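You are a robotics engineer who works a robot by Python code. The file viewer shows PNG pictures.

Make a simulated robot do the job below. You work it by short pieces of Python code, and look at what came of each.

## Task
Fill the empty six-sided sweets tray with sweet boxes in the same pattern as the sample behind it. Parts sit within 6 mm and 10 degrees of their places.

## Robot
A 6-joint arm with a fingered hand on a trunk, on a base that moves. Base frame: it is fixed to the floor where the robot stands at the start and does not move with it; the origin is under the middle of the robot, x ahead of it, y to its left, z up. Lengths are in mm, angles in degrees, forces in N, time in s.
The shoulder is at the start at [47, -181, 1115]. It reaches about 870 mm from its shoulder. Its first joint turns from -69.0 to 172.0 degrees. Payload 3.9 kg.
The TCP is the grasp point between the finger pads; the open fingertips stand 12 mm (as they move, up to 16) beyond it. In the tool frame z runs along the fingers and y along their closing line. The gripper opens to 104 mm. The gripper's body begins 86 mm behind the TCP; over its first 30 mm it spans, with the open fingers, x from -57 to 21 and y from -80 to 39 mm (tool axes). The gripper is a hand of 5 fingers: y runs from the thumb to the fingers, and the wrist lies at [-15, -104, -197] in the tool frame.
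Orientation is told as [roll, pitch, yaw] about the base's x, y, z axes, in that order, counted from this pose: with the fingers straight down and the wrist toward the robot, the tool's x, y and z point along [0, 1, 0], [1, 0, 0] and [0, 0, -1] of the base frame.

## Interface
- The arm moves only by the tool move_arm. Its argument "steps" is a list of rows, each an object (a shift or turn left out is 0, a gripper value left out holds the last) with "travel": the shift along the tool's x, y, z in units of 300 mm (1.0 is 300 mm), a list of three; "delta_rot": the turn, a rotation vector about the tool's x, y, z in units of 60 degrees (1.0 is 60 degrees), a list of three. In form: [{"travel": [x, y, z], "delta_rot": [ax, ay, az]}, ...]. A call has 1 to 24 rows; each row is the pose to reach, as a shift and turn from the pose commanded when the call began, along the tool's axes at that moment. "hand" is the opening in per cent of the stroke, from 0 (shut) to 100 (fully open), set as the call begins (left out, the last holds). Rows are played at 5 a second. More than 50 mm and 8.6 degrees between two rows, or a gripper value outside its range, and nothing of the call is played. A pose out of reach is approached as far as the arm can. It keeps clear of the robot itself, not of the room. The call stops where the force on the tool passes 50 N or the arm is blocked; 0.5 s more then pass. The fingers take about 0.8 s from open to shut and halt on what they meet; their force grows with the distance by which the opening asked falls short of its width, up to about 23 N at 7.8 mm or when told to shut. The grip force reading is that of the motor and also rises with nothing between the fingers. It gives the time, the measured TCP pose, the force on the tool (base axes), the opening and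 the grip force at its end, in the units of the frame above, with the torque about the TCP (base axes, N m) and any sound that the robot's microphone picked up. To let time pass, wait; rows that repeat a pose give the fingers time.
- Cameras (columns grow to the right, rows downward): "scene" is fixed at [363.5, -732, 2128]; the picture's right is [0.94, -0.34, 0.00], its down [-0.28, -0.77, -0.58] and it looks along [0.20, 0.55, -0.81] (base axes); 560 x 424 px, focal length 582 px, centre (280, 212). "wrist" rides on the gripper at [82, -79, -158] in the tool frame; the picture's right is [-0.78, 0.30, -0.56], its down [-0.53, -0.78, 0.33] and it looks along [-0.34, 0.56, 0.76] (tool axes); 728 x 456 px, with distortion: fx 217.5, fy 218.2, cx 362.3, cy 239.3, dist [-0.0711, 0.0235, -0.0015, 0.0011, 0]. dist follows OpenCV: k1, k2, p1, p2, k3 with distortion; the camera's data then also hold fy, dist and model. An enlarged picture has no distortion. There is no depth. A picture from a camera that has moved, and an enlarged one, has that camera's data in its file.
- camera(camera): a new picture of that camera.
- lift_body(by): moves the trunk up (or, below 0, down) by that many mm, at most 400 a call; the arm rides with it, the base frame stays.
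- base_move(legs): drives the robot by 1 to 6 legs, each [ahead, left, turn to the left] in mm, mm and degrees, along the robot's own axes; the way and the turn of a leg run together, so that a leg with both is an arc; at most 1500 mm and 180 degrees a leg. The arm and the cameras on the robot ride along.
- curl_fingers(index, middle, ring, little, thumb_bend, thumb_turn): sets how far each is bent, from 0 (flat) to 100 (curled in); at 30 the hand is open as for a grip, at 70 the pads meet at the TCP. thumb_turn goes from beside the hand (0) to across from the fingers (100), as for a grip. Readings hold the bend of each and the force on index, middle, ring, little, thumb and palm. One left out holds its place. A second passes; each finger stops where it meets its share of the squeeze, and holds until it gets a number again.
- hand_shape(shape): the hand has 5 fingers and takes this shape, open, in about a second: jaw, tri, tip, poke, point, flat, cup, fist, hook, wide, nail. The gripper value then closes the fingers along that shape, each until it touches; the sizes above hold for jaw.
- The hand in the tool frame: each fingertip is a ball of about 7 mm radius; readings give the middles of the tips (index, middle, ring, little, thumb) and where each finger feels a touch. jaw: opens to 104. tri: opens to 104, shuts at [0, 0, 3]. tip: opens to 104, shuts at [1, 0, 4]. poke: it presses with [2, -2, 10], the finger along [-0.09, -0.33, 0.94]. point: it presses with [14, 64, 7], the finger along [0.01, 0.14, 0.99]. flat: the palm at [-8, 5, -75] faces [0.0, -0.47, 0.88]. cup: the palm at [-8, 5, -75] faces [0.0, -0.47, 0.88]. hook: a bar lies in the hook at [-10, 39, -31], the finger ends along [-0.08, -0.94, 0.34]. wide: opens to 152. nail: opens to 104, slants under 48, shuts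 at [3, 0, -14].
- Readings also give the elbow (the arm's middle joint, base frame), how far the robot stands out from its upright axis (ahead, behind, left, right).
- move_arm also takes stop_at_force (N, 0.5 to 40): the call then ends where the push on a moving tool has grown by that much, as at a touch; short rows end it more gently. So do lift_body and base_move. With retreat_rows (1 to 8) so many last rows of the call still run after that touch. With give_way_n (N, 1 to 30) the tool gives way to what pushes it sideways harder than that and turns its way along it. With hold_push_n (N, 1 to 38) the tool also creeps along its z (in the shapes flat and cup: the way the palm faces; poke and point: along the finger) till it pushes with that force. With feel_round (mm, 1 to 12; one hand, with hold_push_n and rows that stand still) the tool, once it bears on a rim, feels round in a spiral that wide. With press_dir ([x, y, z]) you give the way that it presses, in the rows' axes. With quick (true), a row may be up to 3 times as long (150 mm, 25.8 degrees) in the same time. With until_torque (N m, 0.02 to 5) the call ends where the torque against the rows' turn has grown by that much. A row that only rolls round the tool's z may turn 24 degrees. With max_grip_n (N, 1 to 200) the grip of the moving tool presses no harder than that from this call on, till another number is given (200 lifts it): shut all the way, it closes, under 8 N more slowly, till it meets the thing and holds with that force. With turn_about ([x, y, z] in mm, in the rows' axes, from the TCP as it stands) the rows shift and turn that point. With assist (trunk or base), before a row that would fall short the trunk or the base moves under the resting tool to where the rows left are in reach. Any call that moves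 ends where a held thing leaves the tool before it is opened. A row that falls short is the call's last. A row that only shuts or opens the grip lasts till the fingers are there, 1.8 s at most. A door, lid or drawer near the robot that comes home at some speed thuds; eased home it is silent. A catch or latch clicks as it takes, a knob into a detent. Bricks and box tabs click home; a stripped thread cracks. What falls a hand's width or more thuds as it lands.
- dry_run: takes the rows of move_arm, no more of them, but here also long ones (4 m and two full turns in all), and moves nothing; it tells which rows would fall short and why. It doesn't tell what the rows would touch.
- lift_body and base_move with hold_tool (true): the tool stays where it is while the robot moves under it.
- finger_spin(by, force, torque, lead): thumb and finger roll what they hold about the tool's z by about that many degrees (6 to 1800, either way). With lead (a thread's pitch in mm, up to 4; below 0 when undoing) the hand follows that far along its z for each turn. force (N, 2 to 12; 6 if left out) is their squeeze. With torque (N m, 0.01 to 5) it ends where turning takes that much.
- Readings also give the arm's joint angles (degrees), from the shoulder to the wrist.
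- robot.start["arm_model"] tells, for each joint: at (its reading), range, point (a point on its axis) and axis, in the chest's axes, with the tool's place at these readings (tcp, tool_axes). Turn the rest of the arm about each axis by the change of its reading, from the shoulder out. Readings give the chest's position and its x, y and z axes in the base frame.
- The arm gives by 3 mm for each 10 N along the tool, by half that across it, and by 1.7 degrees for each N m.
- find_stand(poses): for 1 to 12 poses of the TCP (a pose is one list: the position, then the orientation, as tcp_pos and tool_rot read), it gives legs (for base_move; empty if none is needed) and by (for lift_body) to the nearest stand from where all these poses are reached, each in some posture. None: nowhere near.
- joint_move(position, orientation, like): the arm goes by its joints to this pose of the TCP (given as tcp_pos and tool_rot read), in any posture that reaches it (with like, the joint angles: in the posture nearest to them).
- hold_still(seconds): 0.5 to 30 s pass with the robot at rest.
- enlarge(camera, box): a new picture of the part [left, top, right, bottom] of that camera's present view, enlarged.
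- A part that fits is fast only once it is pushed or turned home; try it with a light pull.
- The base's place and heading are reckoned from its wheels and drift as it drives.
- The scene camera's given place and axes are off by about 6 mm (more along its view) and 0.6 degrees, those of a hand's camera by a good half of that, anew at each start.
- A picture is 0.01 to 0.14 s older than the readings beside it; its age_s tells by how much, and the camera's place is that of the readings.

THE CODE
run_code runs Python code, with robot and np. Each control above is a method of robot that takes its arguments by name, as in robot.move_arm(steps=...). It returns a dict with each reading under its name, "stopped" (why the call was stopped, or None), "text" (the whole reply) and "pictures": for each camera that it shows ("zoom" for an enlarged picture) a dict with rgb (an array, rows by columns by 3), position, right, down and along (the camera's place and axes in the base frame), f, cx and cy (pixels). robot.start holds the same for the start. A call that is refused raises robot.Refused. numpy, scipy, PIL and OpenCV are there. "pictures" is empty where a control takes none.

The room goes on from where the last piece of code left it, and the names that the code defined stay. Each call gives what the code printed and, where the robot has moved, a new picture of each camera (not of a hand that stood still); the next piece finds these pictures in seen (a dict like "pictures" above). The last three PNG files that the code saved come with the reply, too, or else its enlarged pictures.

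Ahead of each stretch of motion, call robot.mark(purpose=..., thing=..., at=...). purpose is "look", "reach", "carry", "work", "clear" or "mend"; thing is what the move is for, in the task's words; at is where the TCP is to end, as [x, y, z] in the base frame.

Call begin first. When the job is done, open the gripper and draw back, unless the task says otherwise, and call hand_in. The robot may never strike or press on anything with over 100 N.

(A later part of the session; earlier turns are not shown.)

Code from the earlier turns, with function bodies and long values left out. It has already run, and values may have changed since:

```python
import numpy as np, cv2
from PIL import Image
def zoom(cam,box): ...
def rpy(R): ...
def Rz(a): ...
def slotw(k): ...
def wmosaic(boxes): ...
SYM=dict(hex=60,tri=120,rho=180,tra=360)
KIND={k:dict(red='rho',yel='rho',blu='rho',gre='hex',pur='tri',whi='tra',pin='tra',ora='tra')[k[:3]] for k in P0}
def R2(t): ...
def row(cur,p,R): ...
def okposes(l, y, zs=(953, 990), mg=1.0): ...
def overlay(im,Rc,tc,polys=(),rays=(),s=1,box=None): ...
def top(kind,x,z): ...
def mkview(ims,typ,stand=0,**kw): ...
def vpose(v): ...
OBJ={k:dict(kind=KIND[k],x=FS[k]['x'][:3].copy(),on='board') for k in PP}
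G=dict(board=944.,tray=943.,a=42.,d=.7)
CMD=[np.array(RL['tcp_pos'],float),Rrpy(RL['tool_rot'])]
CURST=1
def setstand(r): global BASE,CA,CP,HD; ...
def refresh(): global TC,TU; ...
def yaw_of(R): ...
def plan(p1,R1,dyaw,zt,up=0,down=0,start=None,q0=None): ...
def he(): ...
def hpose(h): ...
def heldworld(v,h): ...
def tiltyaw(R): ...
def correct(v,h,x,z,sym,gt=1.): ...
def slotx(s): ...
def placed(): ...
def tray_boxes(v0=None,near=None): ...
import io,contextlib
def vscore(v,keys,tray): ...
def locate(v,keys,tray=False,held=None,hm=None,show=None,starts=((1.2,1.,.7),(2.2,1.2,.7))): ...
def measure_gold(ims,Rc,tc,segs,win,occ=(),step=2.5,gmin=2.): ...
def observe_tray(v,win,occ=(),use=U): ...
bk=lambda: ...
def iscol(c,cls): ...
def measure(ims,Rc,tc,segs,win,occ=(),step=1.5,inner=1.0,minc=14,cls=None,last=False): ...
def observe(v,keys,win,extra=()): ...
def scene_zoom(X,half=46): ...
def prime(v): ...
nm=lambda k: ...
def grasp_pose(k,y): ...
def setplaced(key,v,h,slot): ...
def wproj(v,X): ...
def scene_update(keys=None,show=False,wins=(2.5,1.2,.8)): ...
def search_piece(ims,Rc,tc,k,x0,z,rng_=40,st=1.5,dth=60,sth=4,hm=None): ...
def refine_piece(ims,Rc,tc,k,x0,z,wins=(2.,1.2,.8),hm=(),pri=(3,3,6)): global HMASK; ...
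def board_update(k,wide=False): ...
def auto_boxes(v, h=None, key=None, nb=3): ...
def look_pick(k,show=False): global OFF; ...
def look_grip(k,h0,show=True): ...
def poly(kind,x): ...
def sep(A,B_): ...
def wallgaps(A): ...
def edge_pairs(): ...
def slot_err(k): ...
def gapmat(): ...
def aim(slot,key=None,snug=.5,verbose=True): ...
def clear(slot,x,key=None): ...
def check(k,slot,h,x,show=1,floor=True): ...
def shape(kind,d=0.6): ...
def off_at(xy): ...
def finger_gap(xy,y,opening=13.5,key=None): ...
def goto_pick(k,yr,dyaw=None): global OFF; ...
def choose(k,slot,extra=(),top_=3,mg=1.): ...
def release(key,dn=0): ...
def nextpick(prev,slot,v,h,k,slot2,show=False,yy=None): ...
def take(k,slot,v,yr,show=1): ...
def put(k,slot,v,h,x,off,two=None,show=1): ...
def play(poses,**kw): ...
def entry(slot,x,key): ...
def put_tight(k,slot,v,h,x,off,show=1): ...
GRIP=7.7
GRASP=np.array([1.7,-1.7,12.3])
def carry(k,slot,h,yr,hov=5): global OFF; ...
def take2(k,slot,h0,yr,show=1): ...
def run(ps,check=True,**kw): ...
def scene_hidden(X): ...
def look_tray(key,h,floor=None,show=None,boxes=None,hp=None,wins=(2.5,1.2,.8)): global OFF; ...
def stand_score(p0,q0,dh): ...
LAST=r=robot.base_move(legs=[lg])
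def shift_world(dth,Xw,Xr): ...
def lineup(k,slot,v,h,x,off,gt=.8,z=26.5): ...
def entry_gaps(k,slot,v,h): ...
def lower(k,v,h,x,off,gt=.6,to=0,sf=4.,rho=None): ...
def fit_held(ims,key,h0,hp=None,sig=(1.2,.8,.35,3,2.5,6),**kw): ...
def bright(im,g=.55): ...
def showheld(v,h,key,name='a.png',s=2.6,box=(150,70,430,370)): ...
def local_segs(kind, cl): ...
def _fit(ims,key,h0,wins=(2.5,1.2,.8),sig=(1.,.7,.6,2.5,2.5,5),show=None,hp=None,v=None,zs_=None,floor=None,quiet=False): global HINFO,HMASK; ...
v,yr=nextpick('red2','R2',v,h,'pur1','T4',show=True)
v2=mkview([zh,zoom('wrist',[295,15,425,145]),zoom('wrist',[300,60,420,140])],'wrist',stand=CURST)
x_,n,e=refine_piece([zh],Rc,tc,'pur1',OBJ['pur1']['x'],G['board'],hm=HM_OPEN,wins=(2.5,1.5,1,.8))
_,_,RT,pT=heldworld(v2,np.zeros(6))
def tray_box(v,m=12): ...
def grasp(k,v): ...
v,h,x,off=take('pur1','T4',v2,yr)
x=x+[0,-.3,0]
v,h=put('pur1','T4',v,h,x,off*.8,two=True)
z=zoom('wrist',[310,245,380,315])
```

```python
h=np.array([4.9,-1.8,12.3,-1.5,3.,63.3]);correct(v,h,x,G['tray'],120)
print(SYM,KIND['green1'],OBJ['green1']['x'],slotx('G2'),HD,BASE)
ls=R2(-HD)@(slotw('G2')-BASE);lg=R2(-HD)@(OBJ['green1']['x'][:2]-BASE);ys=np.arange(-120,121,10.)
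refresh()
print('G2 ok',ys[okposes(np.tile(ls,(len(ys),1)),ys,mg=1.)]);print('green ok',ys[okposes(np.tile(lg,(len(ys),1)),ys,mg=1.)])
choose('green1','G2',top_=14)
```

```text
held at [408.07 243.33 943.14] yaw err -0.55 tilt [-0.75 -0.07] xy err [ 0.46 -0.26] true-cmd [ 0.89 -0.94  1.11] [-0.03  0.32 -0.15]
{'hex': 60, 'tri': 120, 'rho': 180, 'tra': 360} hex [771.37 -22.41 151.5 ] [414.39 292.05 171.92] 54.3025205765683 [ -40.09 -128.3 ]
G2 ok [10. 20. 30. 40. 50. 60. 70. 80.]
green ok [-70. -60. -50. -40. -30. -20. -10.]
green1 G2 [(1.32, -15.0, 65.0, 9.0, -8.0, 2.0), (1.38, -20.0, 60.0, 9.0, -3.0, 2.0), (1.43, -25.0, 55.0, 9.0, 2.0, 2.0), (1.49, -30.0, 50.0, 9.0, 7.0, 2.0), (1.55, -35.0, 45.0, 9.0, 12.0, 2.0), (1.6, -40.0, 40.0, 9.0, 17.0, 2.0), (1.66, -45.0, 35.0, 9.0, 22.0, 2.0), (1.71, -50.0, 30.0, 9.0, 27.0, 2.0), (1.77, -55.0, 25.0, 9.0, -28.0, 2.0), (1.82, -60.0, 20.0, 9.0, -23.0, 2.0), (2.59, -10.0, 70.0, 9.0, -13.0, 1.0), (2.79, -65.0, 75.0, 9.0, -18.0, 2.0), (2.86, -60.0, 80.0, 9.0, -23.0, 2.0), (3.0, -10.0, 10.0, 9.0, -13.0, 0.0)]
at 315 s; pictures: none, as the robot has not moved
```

```python
_y=choose('green1','G2');yy=(-25.,_y[1]-10)
v,yr=nextpick('pur1','T4',v,h,'green1','G2',show=True,yy=yy)
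scene_update(['pur1','pur4','yel1','red2','white2','pink2'],show=1)
aim('G2','green1')
```

```text
green1 G2 [(1.32, -15.0, 65.0, 9.0, -8.0, 2.0), (1.38, -20.0, 60.0, 9.0, -3.0, 2.0), (1.43, -25.0, 55.0, 9.0, 2.0, 2.0)]
board green1 [ 0.06  0.05 -0.  ] edges 6 res 0.11
release to 20
plan rows 13 margin 8.0 dq 10.1 via (0, 0) q [ 42.  37.  49.  25. -60.   2.]
pink1   P2 err (-0.5 -1.1 -0.1) moved (-0.0 -0.0 -0.0) edges 4 res 0.12
pur1    T4 err (0.5 -0.9 -1.6) moved (0.1 -0.2 -0.8) edges 3 res 0.10
red2    R2 err (1.3 0.3 -0.2) moved (0.0 0.0 -0.0) edges 4 res 0.06
white2  W2 err (0.3 -0.2 -1.1) moved (0.0 -0.0 0.0) edges 4 res 0.10
score 10.3 locate n 12 mad 0.04 d [-0.33 -0.29  0.02  0.02  0.03 -0.03] bad []
target green1 [-0.01 -0.01  0.01] edges 6 res 0.12
OFF [ 0.8  -0.7  -1.26] [0.02 0.06 0.  ]
pur1    T4 err (0.6 -0.9 -1.5) moved (0.0 -0.0 0.1) edges 3 res 0.09
pur4    T3 err (2.5 1.3 0.0) moved (-0.0 -0.0 0.0) edges 3 res 0.08
yel1    Y1 err (1.1 1.1 0.6) moved (-0.0 0.0 -0.0) edges 4 res 0.06
red2    R2 err (1.3 0.3 -0.2) moved (-0.0 -0.0 -0.0) edges 4 res 0.06
white2  W2 err (0.3 -0.2 -1.1) moved (0.0 0.0 0.0) edges 4 res 0.10
pink2   P1 err (2.1 1.2 0.6) moved (-0.0 -0.0 0.0) edges 4 res 0.16
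aim G2 [ 0.57  0.25 -0.03] gaps {'Y1': 1.59, 'T4': 1.76, 'R2': 1.6, 'T3': 2.34, 'P1': 3.12, 'W2': 1.61, 'w3': 1.55, 'w4': 1.88} future min 9.00 entry [ 0. -0.] -> 1.55
at 320 s; pictures: scene, wrist, a.png, s.png
```

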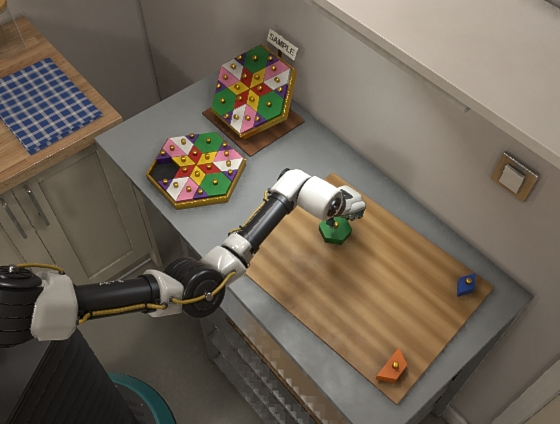

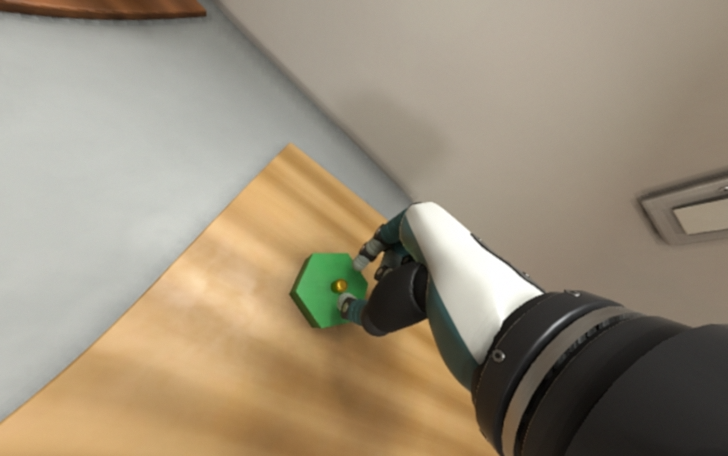

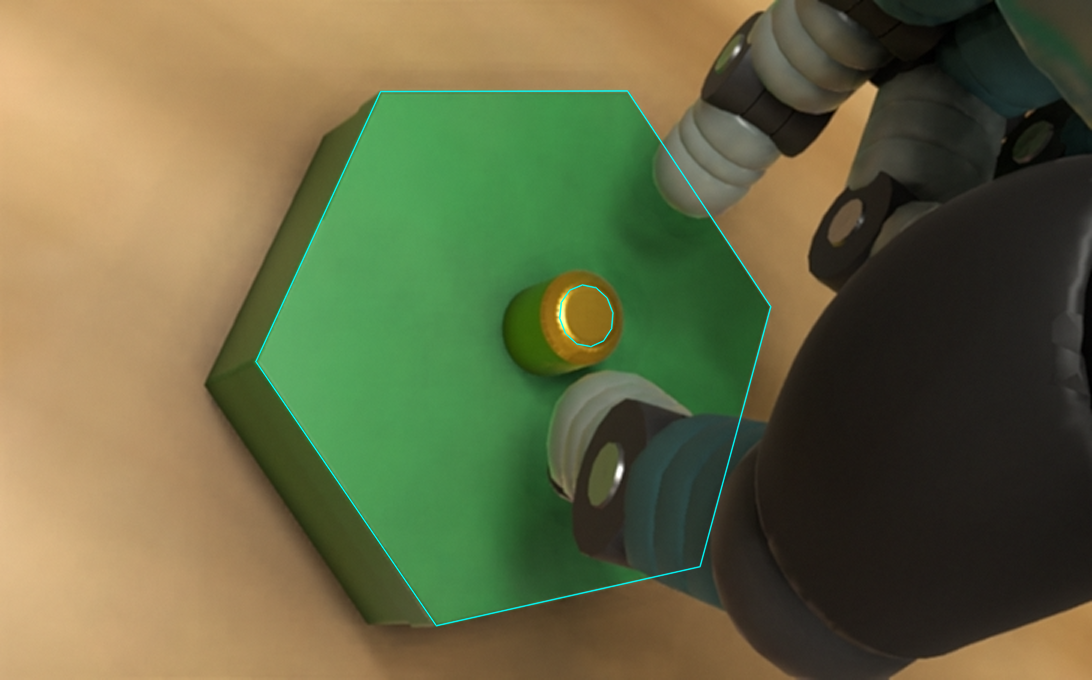

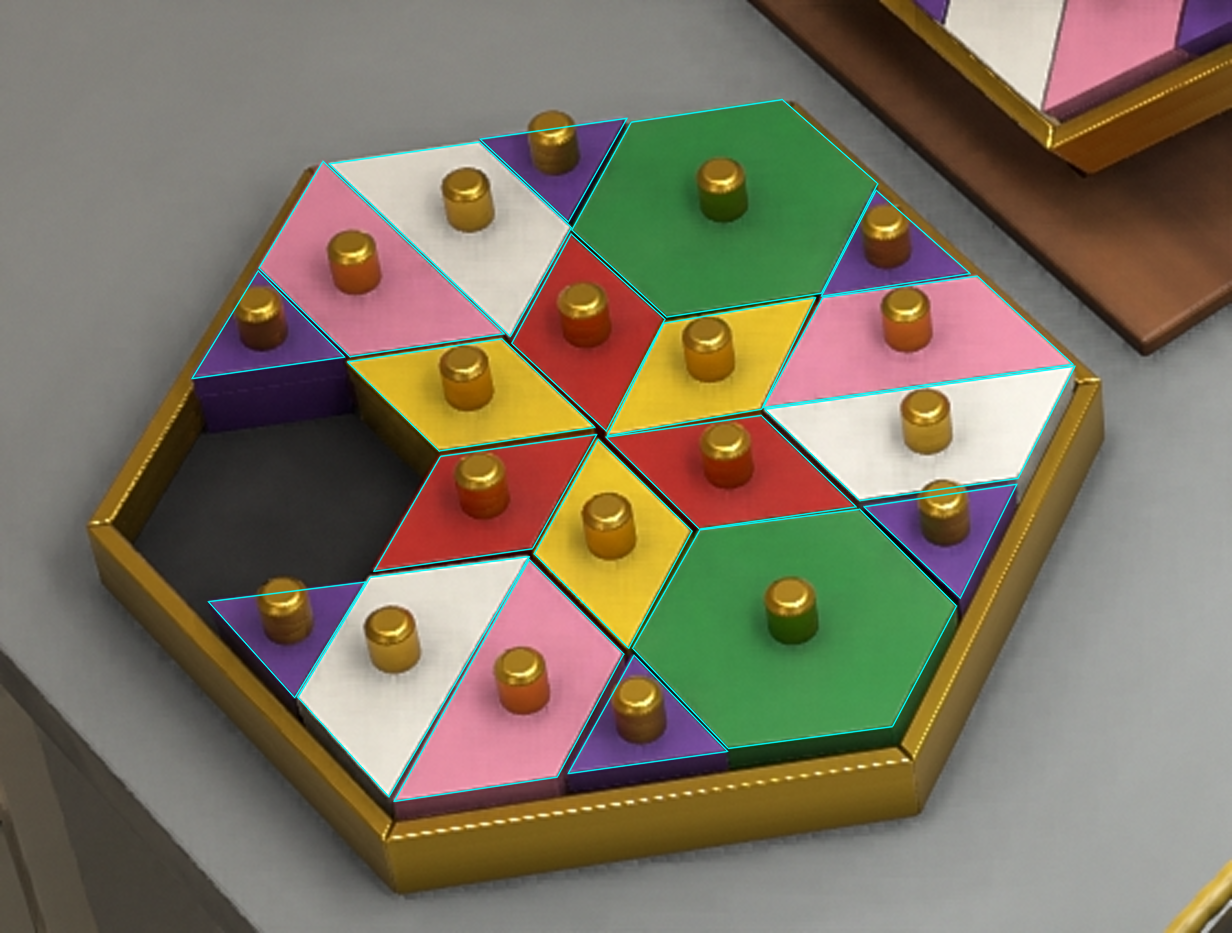

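```python
v,h,x,off=take('green1','G2',v,yr);print(x,off);entry_gaps('green1','G2',v,h)
```

```text
descend by [ -0.47  -0.41 -19.12] knob off by [-0.52  0.13  0.34] ff 0.0 0.1 Fz -0.1 [0, 0, 728, 456]
w 11.4 ff [4.1, 4.2]
aim G2 [ 0.57  0.25 -0.03] gaps {'Y1': 1.59, 'T4': 1.76, 'R2': 1.6, 'T3': 2.34, 'P1': 3.12, 'W2': 1.61, 'w3': 1.55, 'w4': 1.88} future min 9.00 entry [ 0. -0.] -> 1.55
entry [-0.21  0.21] {'Y1': 1.71, 'T4': 1.94, 'R2': 1.9, 'T3': 2.16, 'P1': 3.23, 'W2': 1.91, 'w3': 1.25, 'w4': 1.76}
yaw -25 -> 55
plan rows 14 margin 15.3 dq 9.9 via (0, 0) q [ 43.  -1.  70.  30. -88. -49.]
finger gaps {} ff [3.9, 4.0]
score 70.2 locate n 80 mad 0.04 d [ 0.53  0.87 -0.11  0.18  0.04 -0.05] bad []
held [  2.99  -2.7   13.59  -0.89   1.85 124.13] +- [0.1 0.1 0.3 0.3 0.3 0.3] edges [9, 8] res [1.1 1.2 1.3]
held at [414.76 289.43 971.21] yaw err 1.87 tilt [ 0.67 -0.25] xy err [ 0.01 -3.09] true-cmd [ 0.25 -2.66  1.08] [ 0.43 -0.09 -0.09]
[414.96 292.31 171.89] [-0.21  0.21]
bottom z 4.5 tilt [ 0.67 -0.25] yaw err 1.8 gaps at bottom {'Y1': 2.52, 'T4': -1.48, 'R2': -0.51, 'T3': 4.3, 'P1': 4.93, 'W2': -0.43, 'w3': 2.44, 'w4': 0.19} ff [3.9, 4.0]
at 326 s; pictures: scene, wrist, a.png
```

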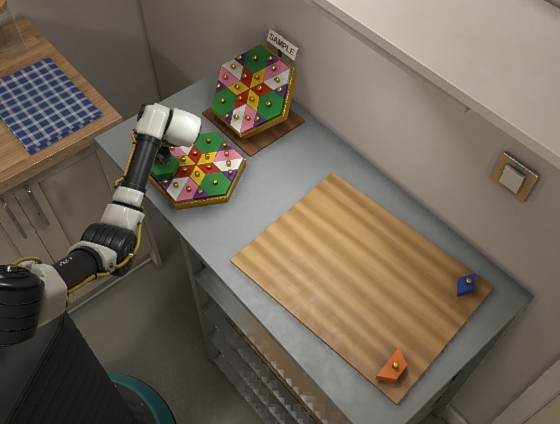

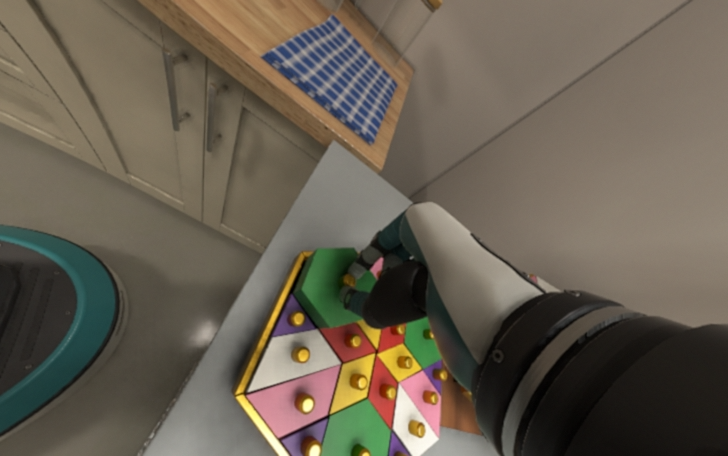

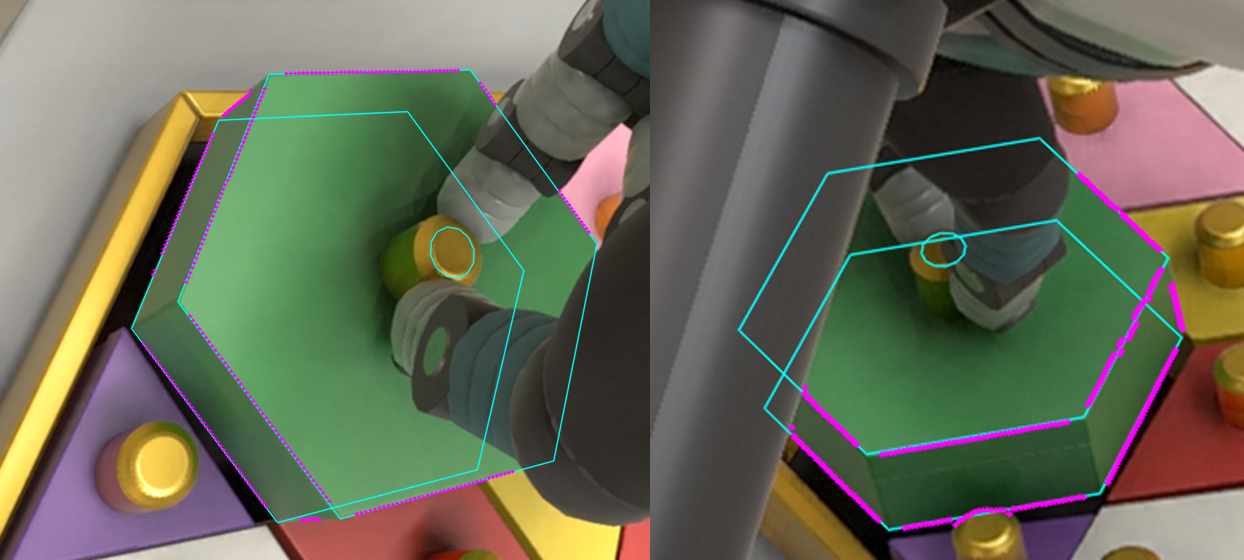

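```python
off=off*0
v,h=lineup('green1','G2',v,h,x,off);correct(v,h,x,G['tray'],60);entry_gaps('green1','G2',v,h)
```

```text
score 70.1 locate n 80 mad 0.04 d [0.72 0.95 0.45 0.13 0.01 0.07] bad []
held [  2.91  -2.48  13.74  -2.26   0.61 125.32] +- [0.1 0.1 0.2 0.4 0.3 0.3] edges [9, 8] res [1.  1.1 1.2]
held at [415.09 293.27 968.06] yaw err 1.25 tilt [ 1.65 -1.21] xy err [0.13 0.97] true-cmd [ 0.23 -1.51 -0.13] [ 0.24  0.06 -0.  ]
bottom z 1.3 tilt [ 1.65 -1.21] yaw err 1.2 gaps at bottom {'Y1': 0.38, 'T4': 3.04, 'R2': 1.68, 'T3': 0.19, 'P1': 2.33, 'W2': 3.66, 'w3': 0.61, 'w4': 2.67} ff [3.8, 3.8]
at 328 s; pictures: scene, wrist, a.png
```

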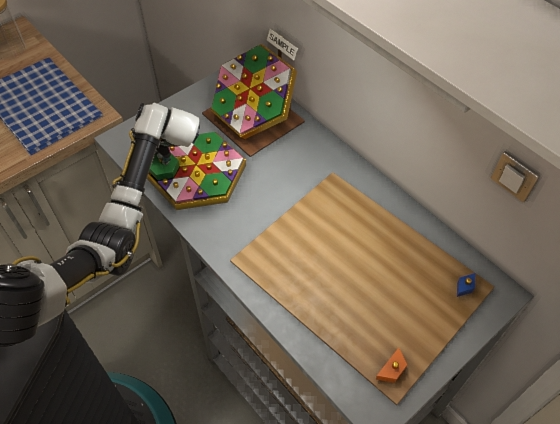

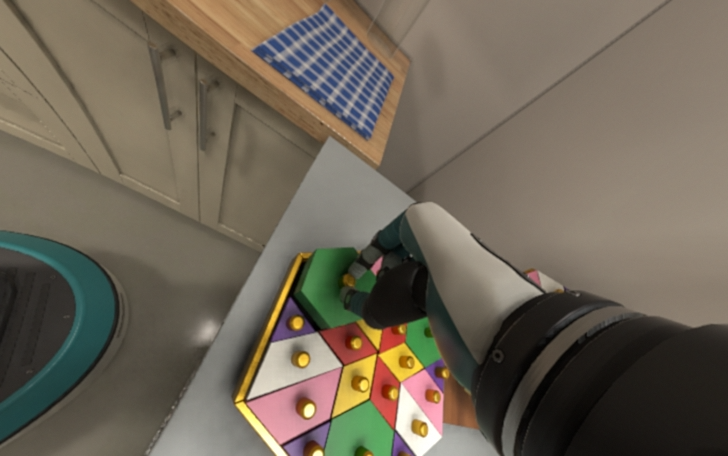

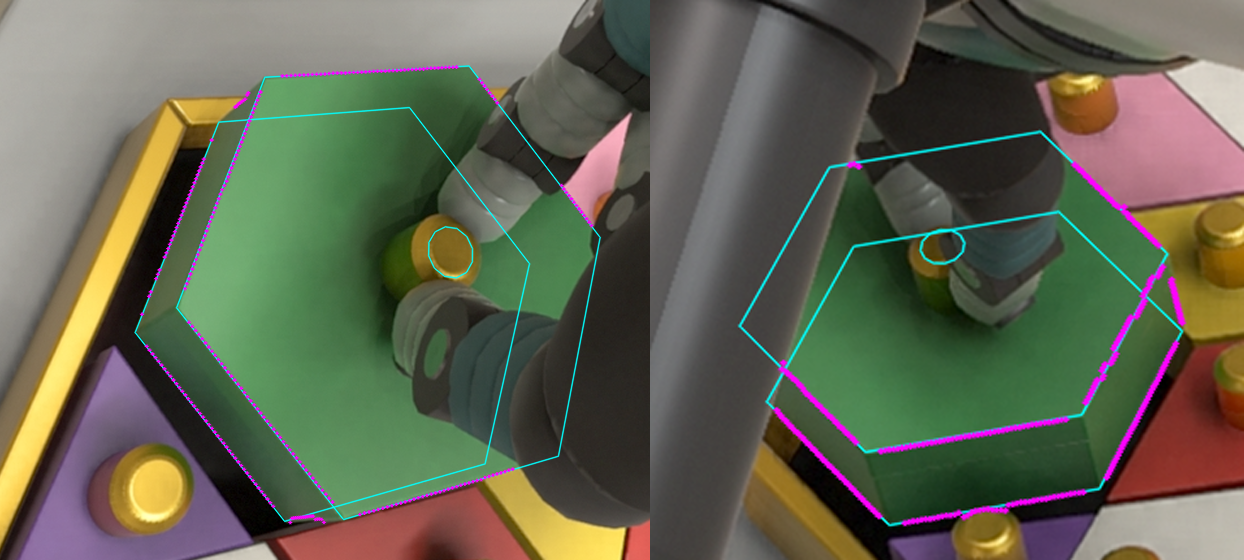

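```python
v,h=put_tight('green1','G2',v,h,x,off)
```

```text
F [-0.4, -0.8, -1.0] ff [1.4, 1.5]
score 71.8 locate n 82 mad 0.05 d [ 1.14 -0.57 -0.14  0.09  0.09  0.04] bad []
held [  2.36  -2.26  14.32  -3.74  -0.24 125.56] +- [0.1 0.1 0.3 0.4 0.4 0.3] edges [8, 6] res [1.1 1.2 1.2]
held at [415.07 292.78 960.76] yaw err 0.18 tilt [ 1.5  -1.44] xy err [0.11 0.47] true-cmd [-0.19 -1.24  0.57] [ 0.25  0.12 -0.04]
vs nominal [0.68 0.72 0.14] gaps {'Y1': 1.38, 'T4': 2.18, 'R2': 1.75, 'T3': 1.82, 'P1': 2.9, 'W2': 2.03, 'w3': 1.3, 'w4': 2.12}
F [0.7, -0.4, -0.3] ff [1.6, 1.8]
score 68.4 locate n 76 mad 0.04 d [-0.02  0.01  0.61  0.16  0.02 -0.04] bad []
held [  3.13  -2.37  14.16  -2.27   0.28 125.23] +- [0.2 0.1 0.3 0.4 0.4 0.3] edges [5, 4] res [0.5 0.5 0.5]
held at [414.39 292.4  943.56] yaw err -0.12 tilt [0.11 0.08] xy err [-0.57  0.09] true-cmd [-0.15 -0.75  1.16] [-0.1   0.09  0.17]
vs nominal [ 0.    0.34 -0.15] gaps {'Y1': 2.05, 'T4': 1.8, 'R2': 2.15, 'T3': 2.29, 'P1': 3.57, 'W2': 2.15, 'w3': 1.0, 'w4': 1.34}
at 331 s; pictures: scene, wrist, a.png
```

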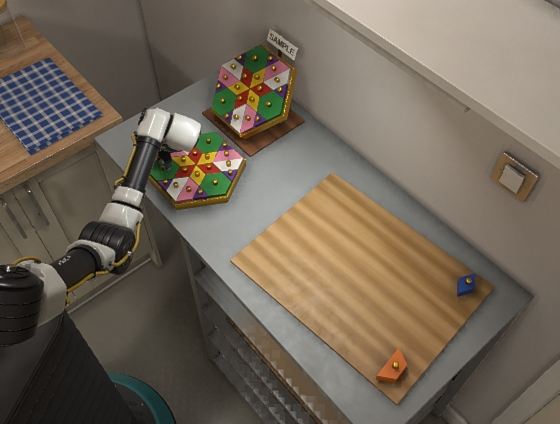

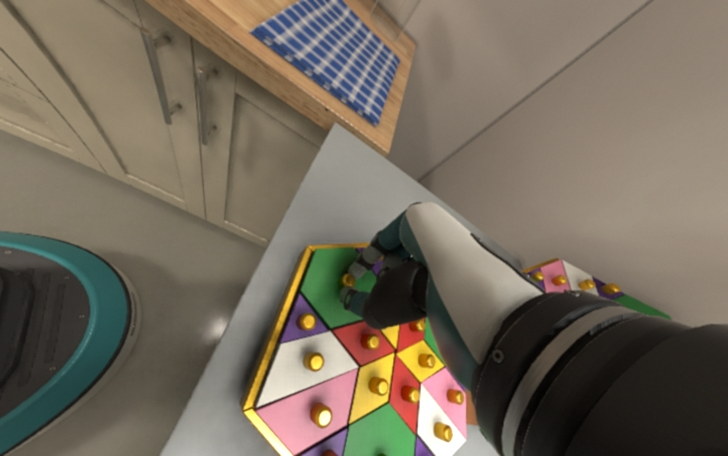

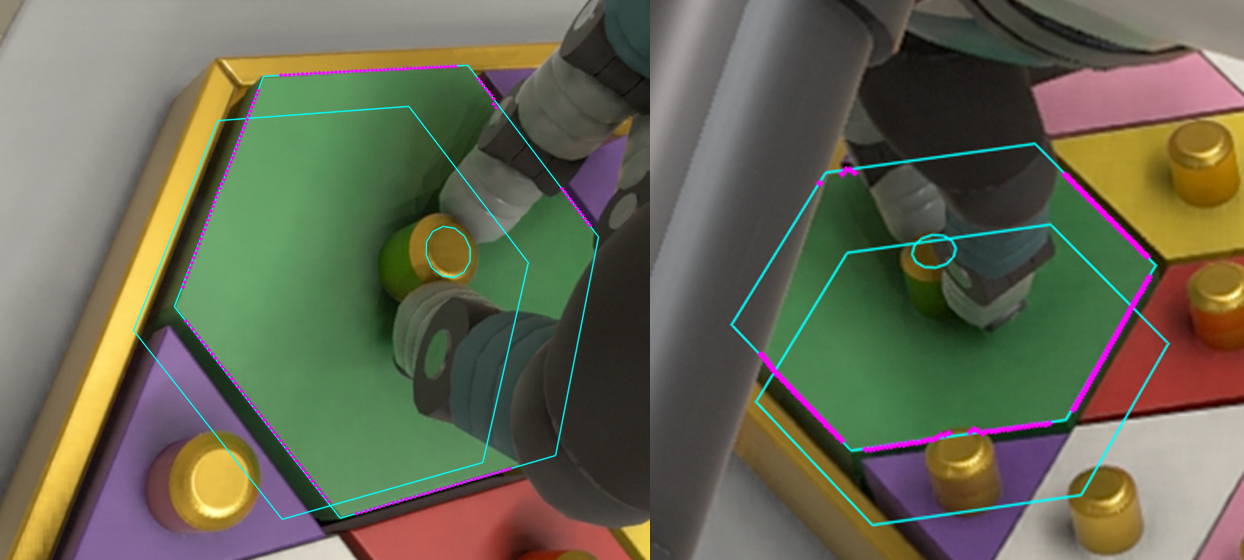

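```python
print(CMD[0],rpy(CMD[1]),LAST['elbow'] if 'elbow' in LAST else [k for k in LAST])
p0,R0=CMD
for tgt,dy in [([330,200,1080],-35),([320,230,1090],-30),([340,210,1100],-40),([300,250,1080],-20)]:
    ps=[(p0+[0,0,40],R0),(np.array(tgt,float),Rz(dy)@R0)]
    print(tgt,dy,robot.dry_run(steps=[row(CMD,*p) for p in ps])['text'][:260])
```

```text
[417.44 296.37 956.44] [  2.41  -0.49 106.37] [250.7, -20.4, 1114.0]
[330, 200, 1080] -35 would fall short: row 2 (row 2: the arm would meet the robot's body; short by 46.0 mm and 10.0 degrees; no clear posture reaches the last pose from here; it does with the base 71.0 mm ahead and 71.0 to the left; it does with the tool turned by [5.0, 14.0, 0.0]
[320, 230, 1090] -30 would fall short: row 2 (row 2: the arm would meet the robot's body; short by 48.0 mm and 9.0 degrees; another posture of the arm reaches the last pose; with assist the robot looks for a place from which the rows are in reach)
fingertips at the last pose, as n
[340, 210, 1100] -40 would fall short: row 2 (row 2: the arm would meet the robot's body; short by 45.0 mm and 12.0 degrees; no clear posture reaches the last pose from here; it does with the base 71.0 mm ahead and 71.0 to the left; it does with the tool turned by [6.0, 14.0, 0.0]
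[300, 250, 1080] -20 would fall short: row 2 (row 2: the arm would meet the robot's body; short by 52.0 mm and 7.0 degrees; another posture of the arm reaches the last pose; with assist the robot looks for a place from which the rows are in reach)
fingertips at the last pose, as n
at 331 s; pictures: scene, wrist
```

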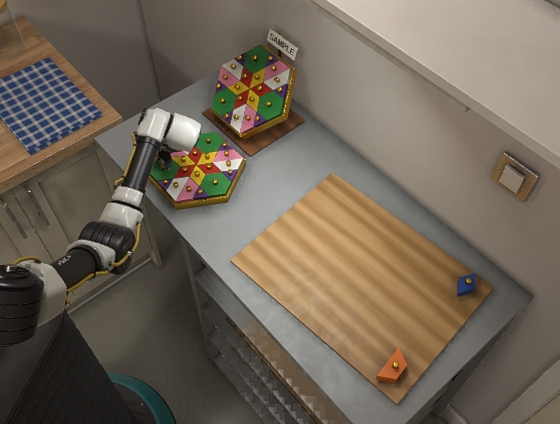

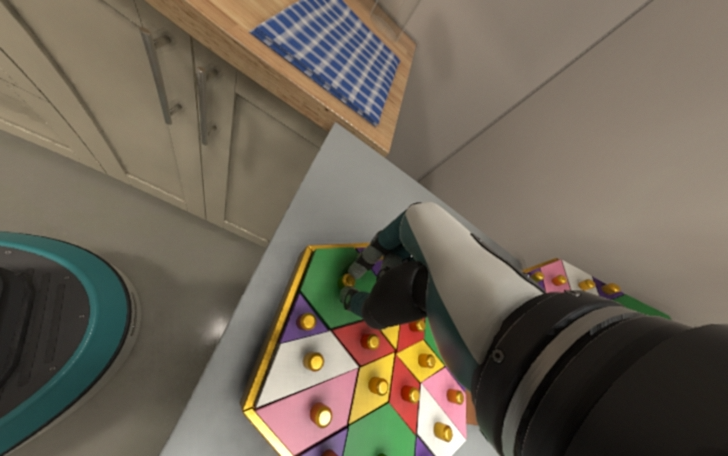

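```python
for tgt,dy in [([560,0,1060],-45),([570,-20,1070],-45),([550,0,1060],-35),([580,10,1070],-40)]:
    st=(p0+[0,0,20],R0)
    ps,m=plan(np.array(tgt,float),Rz(dy)@R0,dy,tgt[2],up=15,down=0,start=st)
    print(tgt,dy,len(ps),robot.dry_run(steps=[row(CMD,*p) for p in ps])['text'][:60]);print(np.array([p for p,_ in ps]).round().tolist())
```

```text
plan rows 11 margin 8.9 dq 11.9 via (0, 0) q [  2.  64. 114.  59. -65.  17.]
[560, 0, 1060] -45 11 every row is in reach
fingertips at the last pose, as now be
[[417.0, 296.0, 989.0], [419.0, 294.0, 1013.0], [425.0, 280.0, 1040.0], [439.0, 251.0, 1059.0], [459.0, 210.0, 1060.0], [479.0, 169.0, 1060.0], [499.0, 127.0, 1060.0], [518.0, 86.0, 1060.0], [538.0, 45.0, 1060.0], [553.0, 14.0, 1060.0], [560.0, 0.0, 1060.0]]
plan rows 12 margin -5.9 dq 14.6 via (-30, 0) q [-10.  83. 114.  68. -48.  23.]
[570, -20, 1070] -45 12 would fall short: row 12 (row 12: the arm can't take that po
[[417.0, 296.0, 989.0], [418.0, 294.0, 1013.0], [420.0, 283.0, 1041.0], [425.0, 260.0, 1064.0], [436.0, 218.0, 1070.0], [451.0, 175.0, 1070.0], [467.0, 133.0, 1070.0], [487.0, 93.0, 1070.0], [510.0, 54.0, 1070.0], [537.0, 17.0, 1070.0], [559.0, -9.0, 1070.0], [570.0, -20.0, 1070.0]]
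plan rows 11 margin 8.1 dq 12.5 via (0, 0) q [  2.  67. 114.  68. -63.   6.]
[550, 0, 1060] -35 11 every row is in reach
fingertips at the last pose, as now be
[[417.0, 296.0, 989.0], [419.0, 294.0, 1013.0], [425.0, 280.0, 1040.0], [438.0, 251.0, 1059.0], [456.0, 210.0, 1060.0], [474.0, 169.0, 1060.0], [493.0, 128.0, 1060.0], [511.0, 87.0, 1060.0], [530.0, 45.0, 1060.0], [544.0, 14.0, 1060.0], [550.0, 0.0, 1060.0]]
plan rows 12 margin 13.9 dq 9.9 via (0, 0) q [ 12.  58. 108.  62. -73.   5.]
[580, 10, 1070] -40 12 every row is in reach
fingertips at the last pose, as now be
[[417.0, 296.0, 988.0], [418.0, 295.0, 1011.0], [423.0, 287.0, 1037.0], [433.0, 269.0, 1060.0], [452.0, 236.0, 1070.0], [473.0, 199.0, 1070.0], [494.0, 162.0, 1070.0], [515.0, 125.0, 1070.0], [536.0, 88.0, 1070.0], [557.0, 51.0, 1070.0], [573.0, 23.0, 1070.0], [580.0, 10.0, 1070.0]]
at 331 s; pictures: scene, wrist
```

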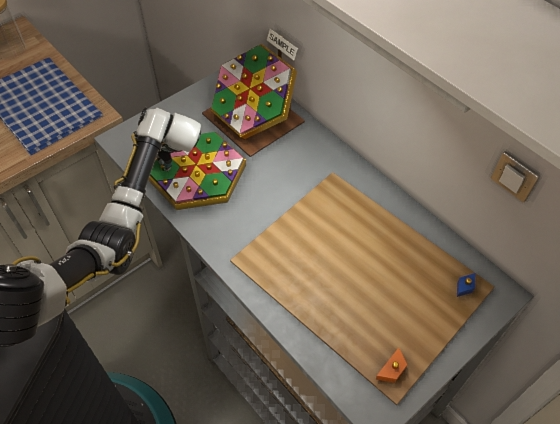

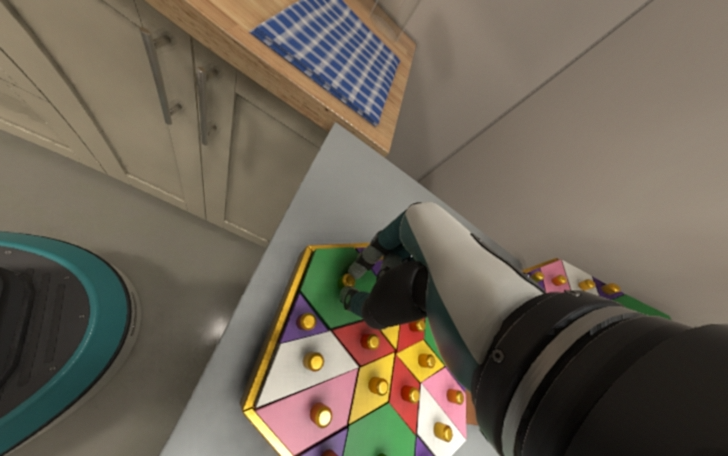

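```python
setplaced('green1',v,h,'G2');release('green1',.8)
ps,m=plan(np.array([580,10,1070.]),Rz(-40)@CMD[1],-40,1070,up=15,down=0)
robot.mark(purpose='clear',thing='filled sweets tray',at=[580,10,1070])
r=run(ps,hand=100);print(r['text'][:500])
scene_update(show=1)
z=zoom('scene',[130,25,320,215]);Image.fromarray(z['rgb']).resize((1100,int(1100*z['rgb'].shape[0]/z['rgb'].shape[1])),Image.LANCZOS).save('b.png')
```

```text
release to 20
plan rows 12 margin 13.9 dq 9.9 via (0, 0) q [ 12.  58. 108.  62. -73.   5.]
time_s: 336.4
tcp_pos: [577.2, 7.9, 1072.9]
tool_rot: [2.5, -0.7, 66.5]
ft_force: [-0.2, 1.1, 0.3]
ft_torque: [-0.01, -0.01, -0.01]
gripper_width: 103.7
grasp_force: 0.1
shape: tip
bend: [30.0, 93.0, 95.0, 96.0, 30.0, 97.0]
finger forces: [0.0, 0.0, 0.0, 0.1, 0.0, 0.0]
fingertips: [[0.0, 58.9, 1.7], [-8.7, -3.6, -48.6], [-24.9, -7.2, -55.3], [-37.0, -7.4, -62.2], [0.0, -59.3, 2.0]]
joint angles: [10.7, 59.5, 0.0, 110.0, 62.4, -72.5, 6.8]
elbow: [380.7, -343.6, 1175.8]
joints allow a turn about t
red1    R1 err (2.0 -1.1 1.3) moved (-0.0 -0.0 -0.0) edges 4 res 0.24
yel1    Y1 err (1.1 1.2 0.5) moved (0.0 0.0 -0.1) edges 4 res 0.06
pink1   P2 err (-0.5 -1.1 -0.1) moved (0.0 0.0 0.0) edges 4 res 0.11
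pur1    T4 err (0.6 -0.9 -1.6) moved (-0.0 0.0 -0.1) edges 3 res 0.08
white1  W1 err (2.2 -0.3 0.6) moved (0.0 -0.0 0.0) edges 4 res 0.07
green1  G2 err (0.2 1.0 0.2) moved (0.2 0.7 -13.2) edges 6 res 0.08
red3    R0 err (1.2 -1.4 -0.2) moved (-0.0 -0.0 -0.0) edges 4 res 0.18
pur2    T0 err (1.2 -0.6 0.1) moved (-0.0 0.0 -0.1) edges 3 res 0.02
yel2    Y0 err (1.1 -0.9 2.2) moved (0.0 -0.0 0.0) edges 4 res 0.12
pur3    T2 err (1.1 1.1 0.4) moved (0.0 -0.0 -0.0) edges 3 res 0.12
red2    R2 err (1.3 0.3 -0.2) moved (0.0 0.0 0.0) edges 4 res 0.06
pur4    T3 err (2.5 1.3 0.0) moved (0.0 0.0 0.0) edges 3 res 0.06
green3  G0 err (0.6 -0.8 -1.0) moved (0.0 0.0 0.2) edges 3 res 0.06
yel3    Y2 err (0.3 -0.9 -0.1) moved (-0.0 -0.0 -0.0) edges 4 res 0.06
pur5    T5 err (1.1 -1.0 -0.7) moved (0.0 -0.0 0.1) edges 2 res 0.01
pink2   P1 err (2.1 1.2 0.6) moved (0.0 -0.0 0.0) edges 4 res 0.16
pink3   P0 err (1.0 -0.2 -0.2) moved (0.0 0.0 0.0) edges 4 res 0.15
white2  W2 err (0.3 -0.2 -1.1) moved (0.0 -0.0 -0.0) edges 4 res 0.10
white3  W0 err (1.3 0.3 -0.3) moved (0.0 0.0 0.0) edges 4 res 0.13
pur6    T1 err (-0.1 -0.4 0.8) moved (0.1 -0.1 -0.0) edges 3 res 0.09
green2  G1 err (1.0 -0.1 1.0) moved (0.0 -0.0 0.0) edges 6 res 0.15
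at 336 s; pictures: scene, wrist, s.png, b.png
```

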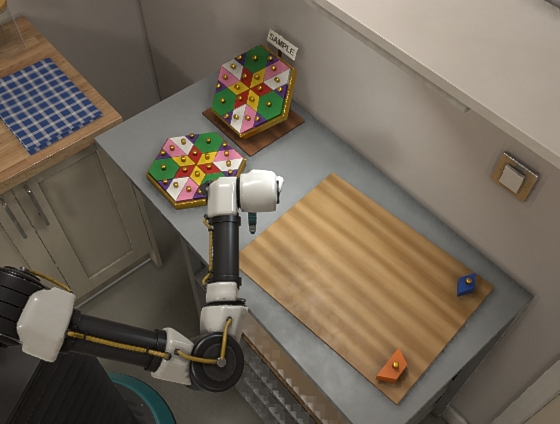

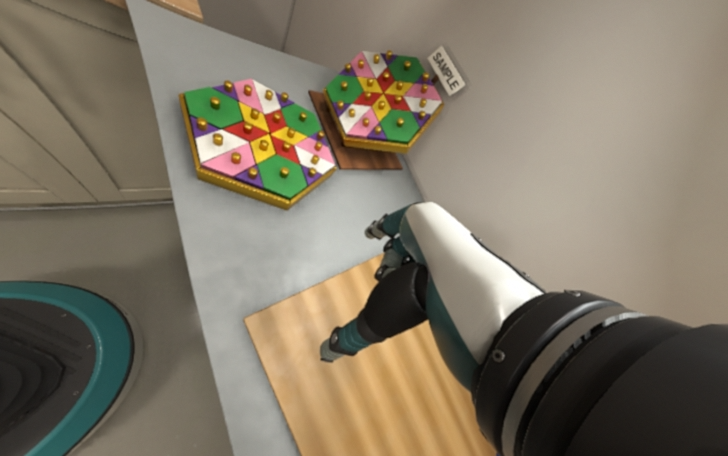

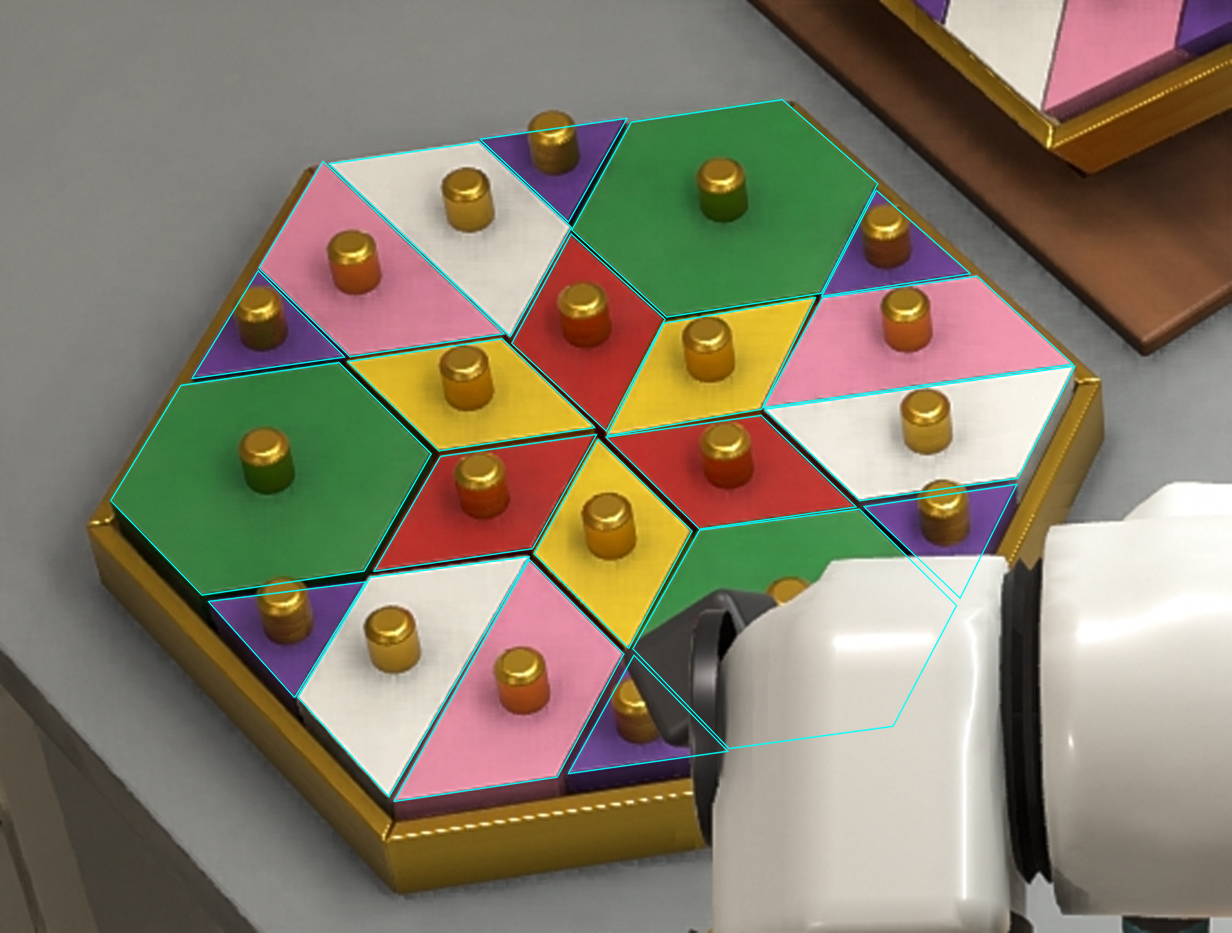

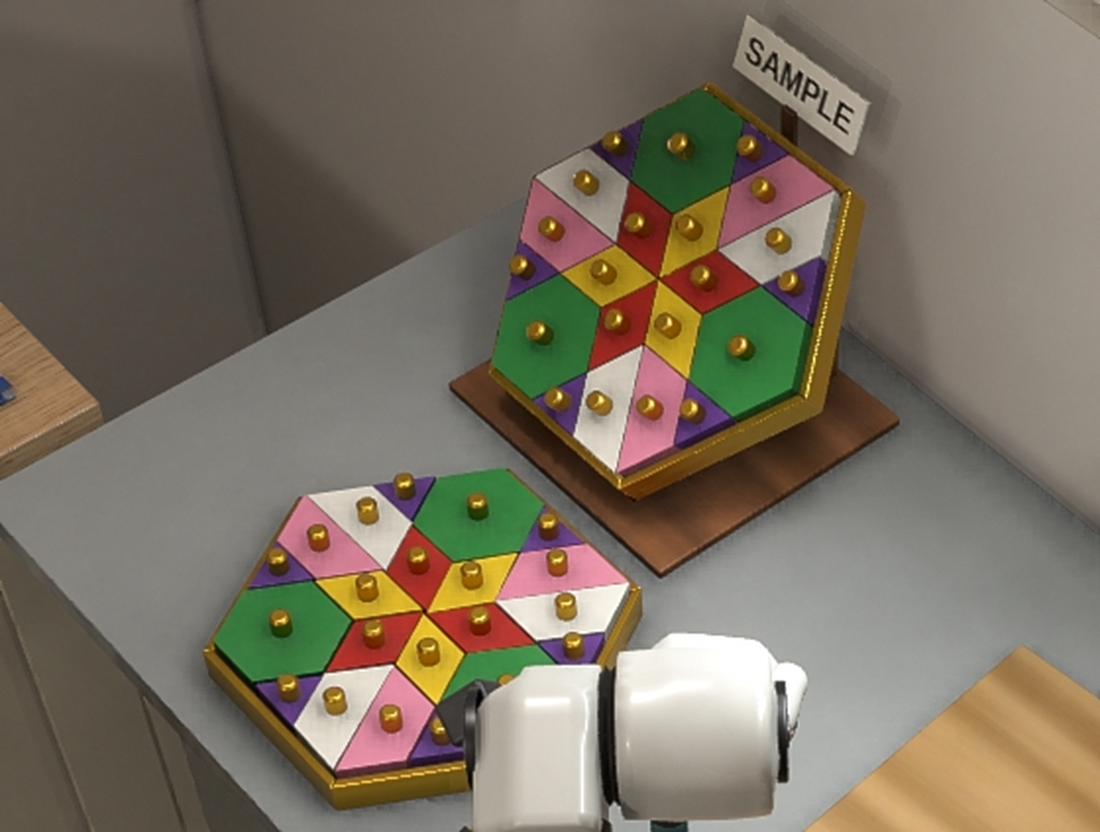

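```python
R0=np.array([[0,1,0],[1,0,0],[0,0,-1.]])  # a helper's constant that my retreat test had overwritten
print('yaw check',yaw_of(CMD[1]))
z=zoom('wrist',[168,68,348,218]);Image.fromarray(z['rgb']).resize((1200,int(1200*z['rgb'].shape[0]/z['rgb'].shape[1])),Image.LANCZOS).save('a.png')
v3=mkview([z],'wrist',stand=CURST);prime(v3);locate(v3,placed(),tray=True,starts=((1.5,1.,.7),(3,1.5,.7),(4,2,1,.7)))
Rc,tc=vpose(v3);Image.fromarray(overlay(z,Rc,tc,[top(OBJ[k]['kind'],OBJ[k]['x'],G['tray']) for k in placed()],s=2)).save('b.png')
E=np.array([slot_err(k) for k in placed()]);print(len(E),'max mm',np.linalg.norm(E[:,:2],axis=1).max(),'max deg',np.abs(E[:,2]).max())
a=robot.start['pictures']['scene']['rgb'];b=robot.camera(camera='scene')['pictures']['scene']['rgb']
Image.fromarray(np.hstack([a,b])).resize((1680,636),Image.LANCZOS).save('c.png')
```

```text
yaw check 66.37404604504205
score 118.7 locate n 168 mad 0.11 d [ 0.3   0.79  0.93  0.15  0.05 -0.02] bad [("('green2', np.int64(0))", 0.8), ("('green2', np.int64(0))", 0.9), ("('green2', np.int64(1))", 0.5), ("('pink2', np.int64(3))", 0.5), ("('pink3', np.int64(3))", 0.5), ("('pur1', np.int64(1))", 0.5), ("('pur1', np.int64(1))", 0.6), ("('pur3', np.int64(0))", 0.6)]
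21 max mm 2.76491498789009 max deg 2.1509685132934635
at 336 s; pictures: a.png, b.png, c.png
```

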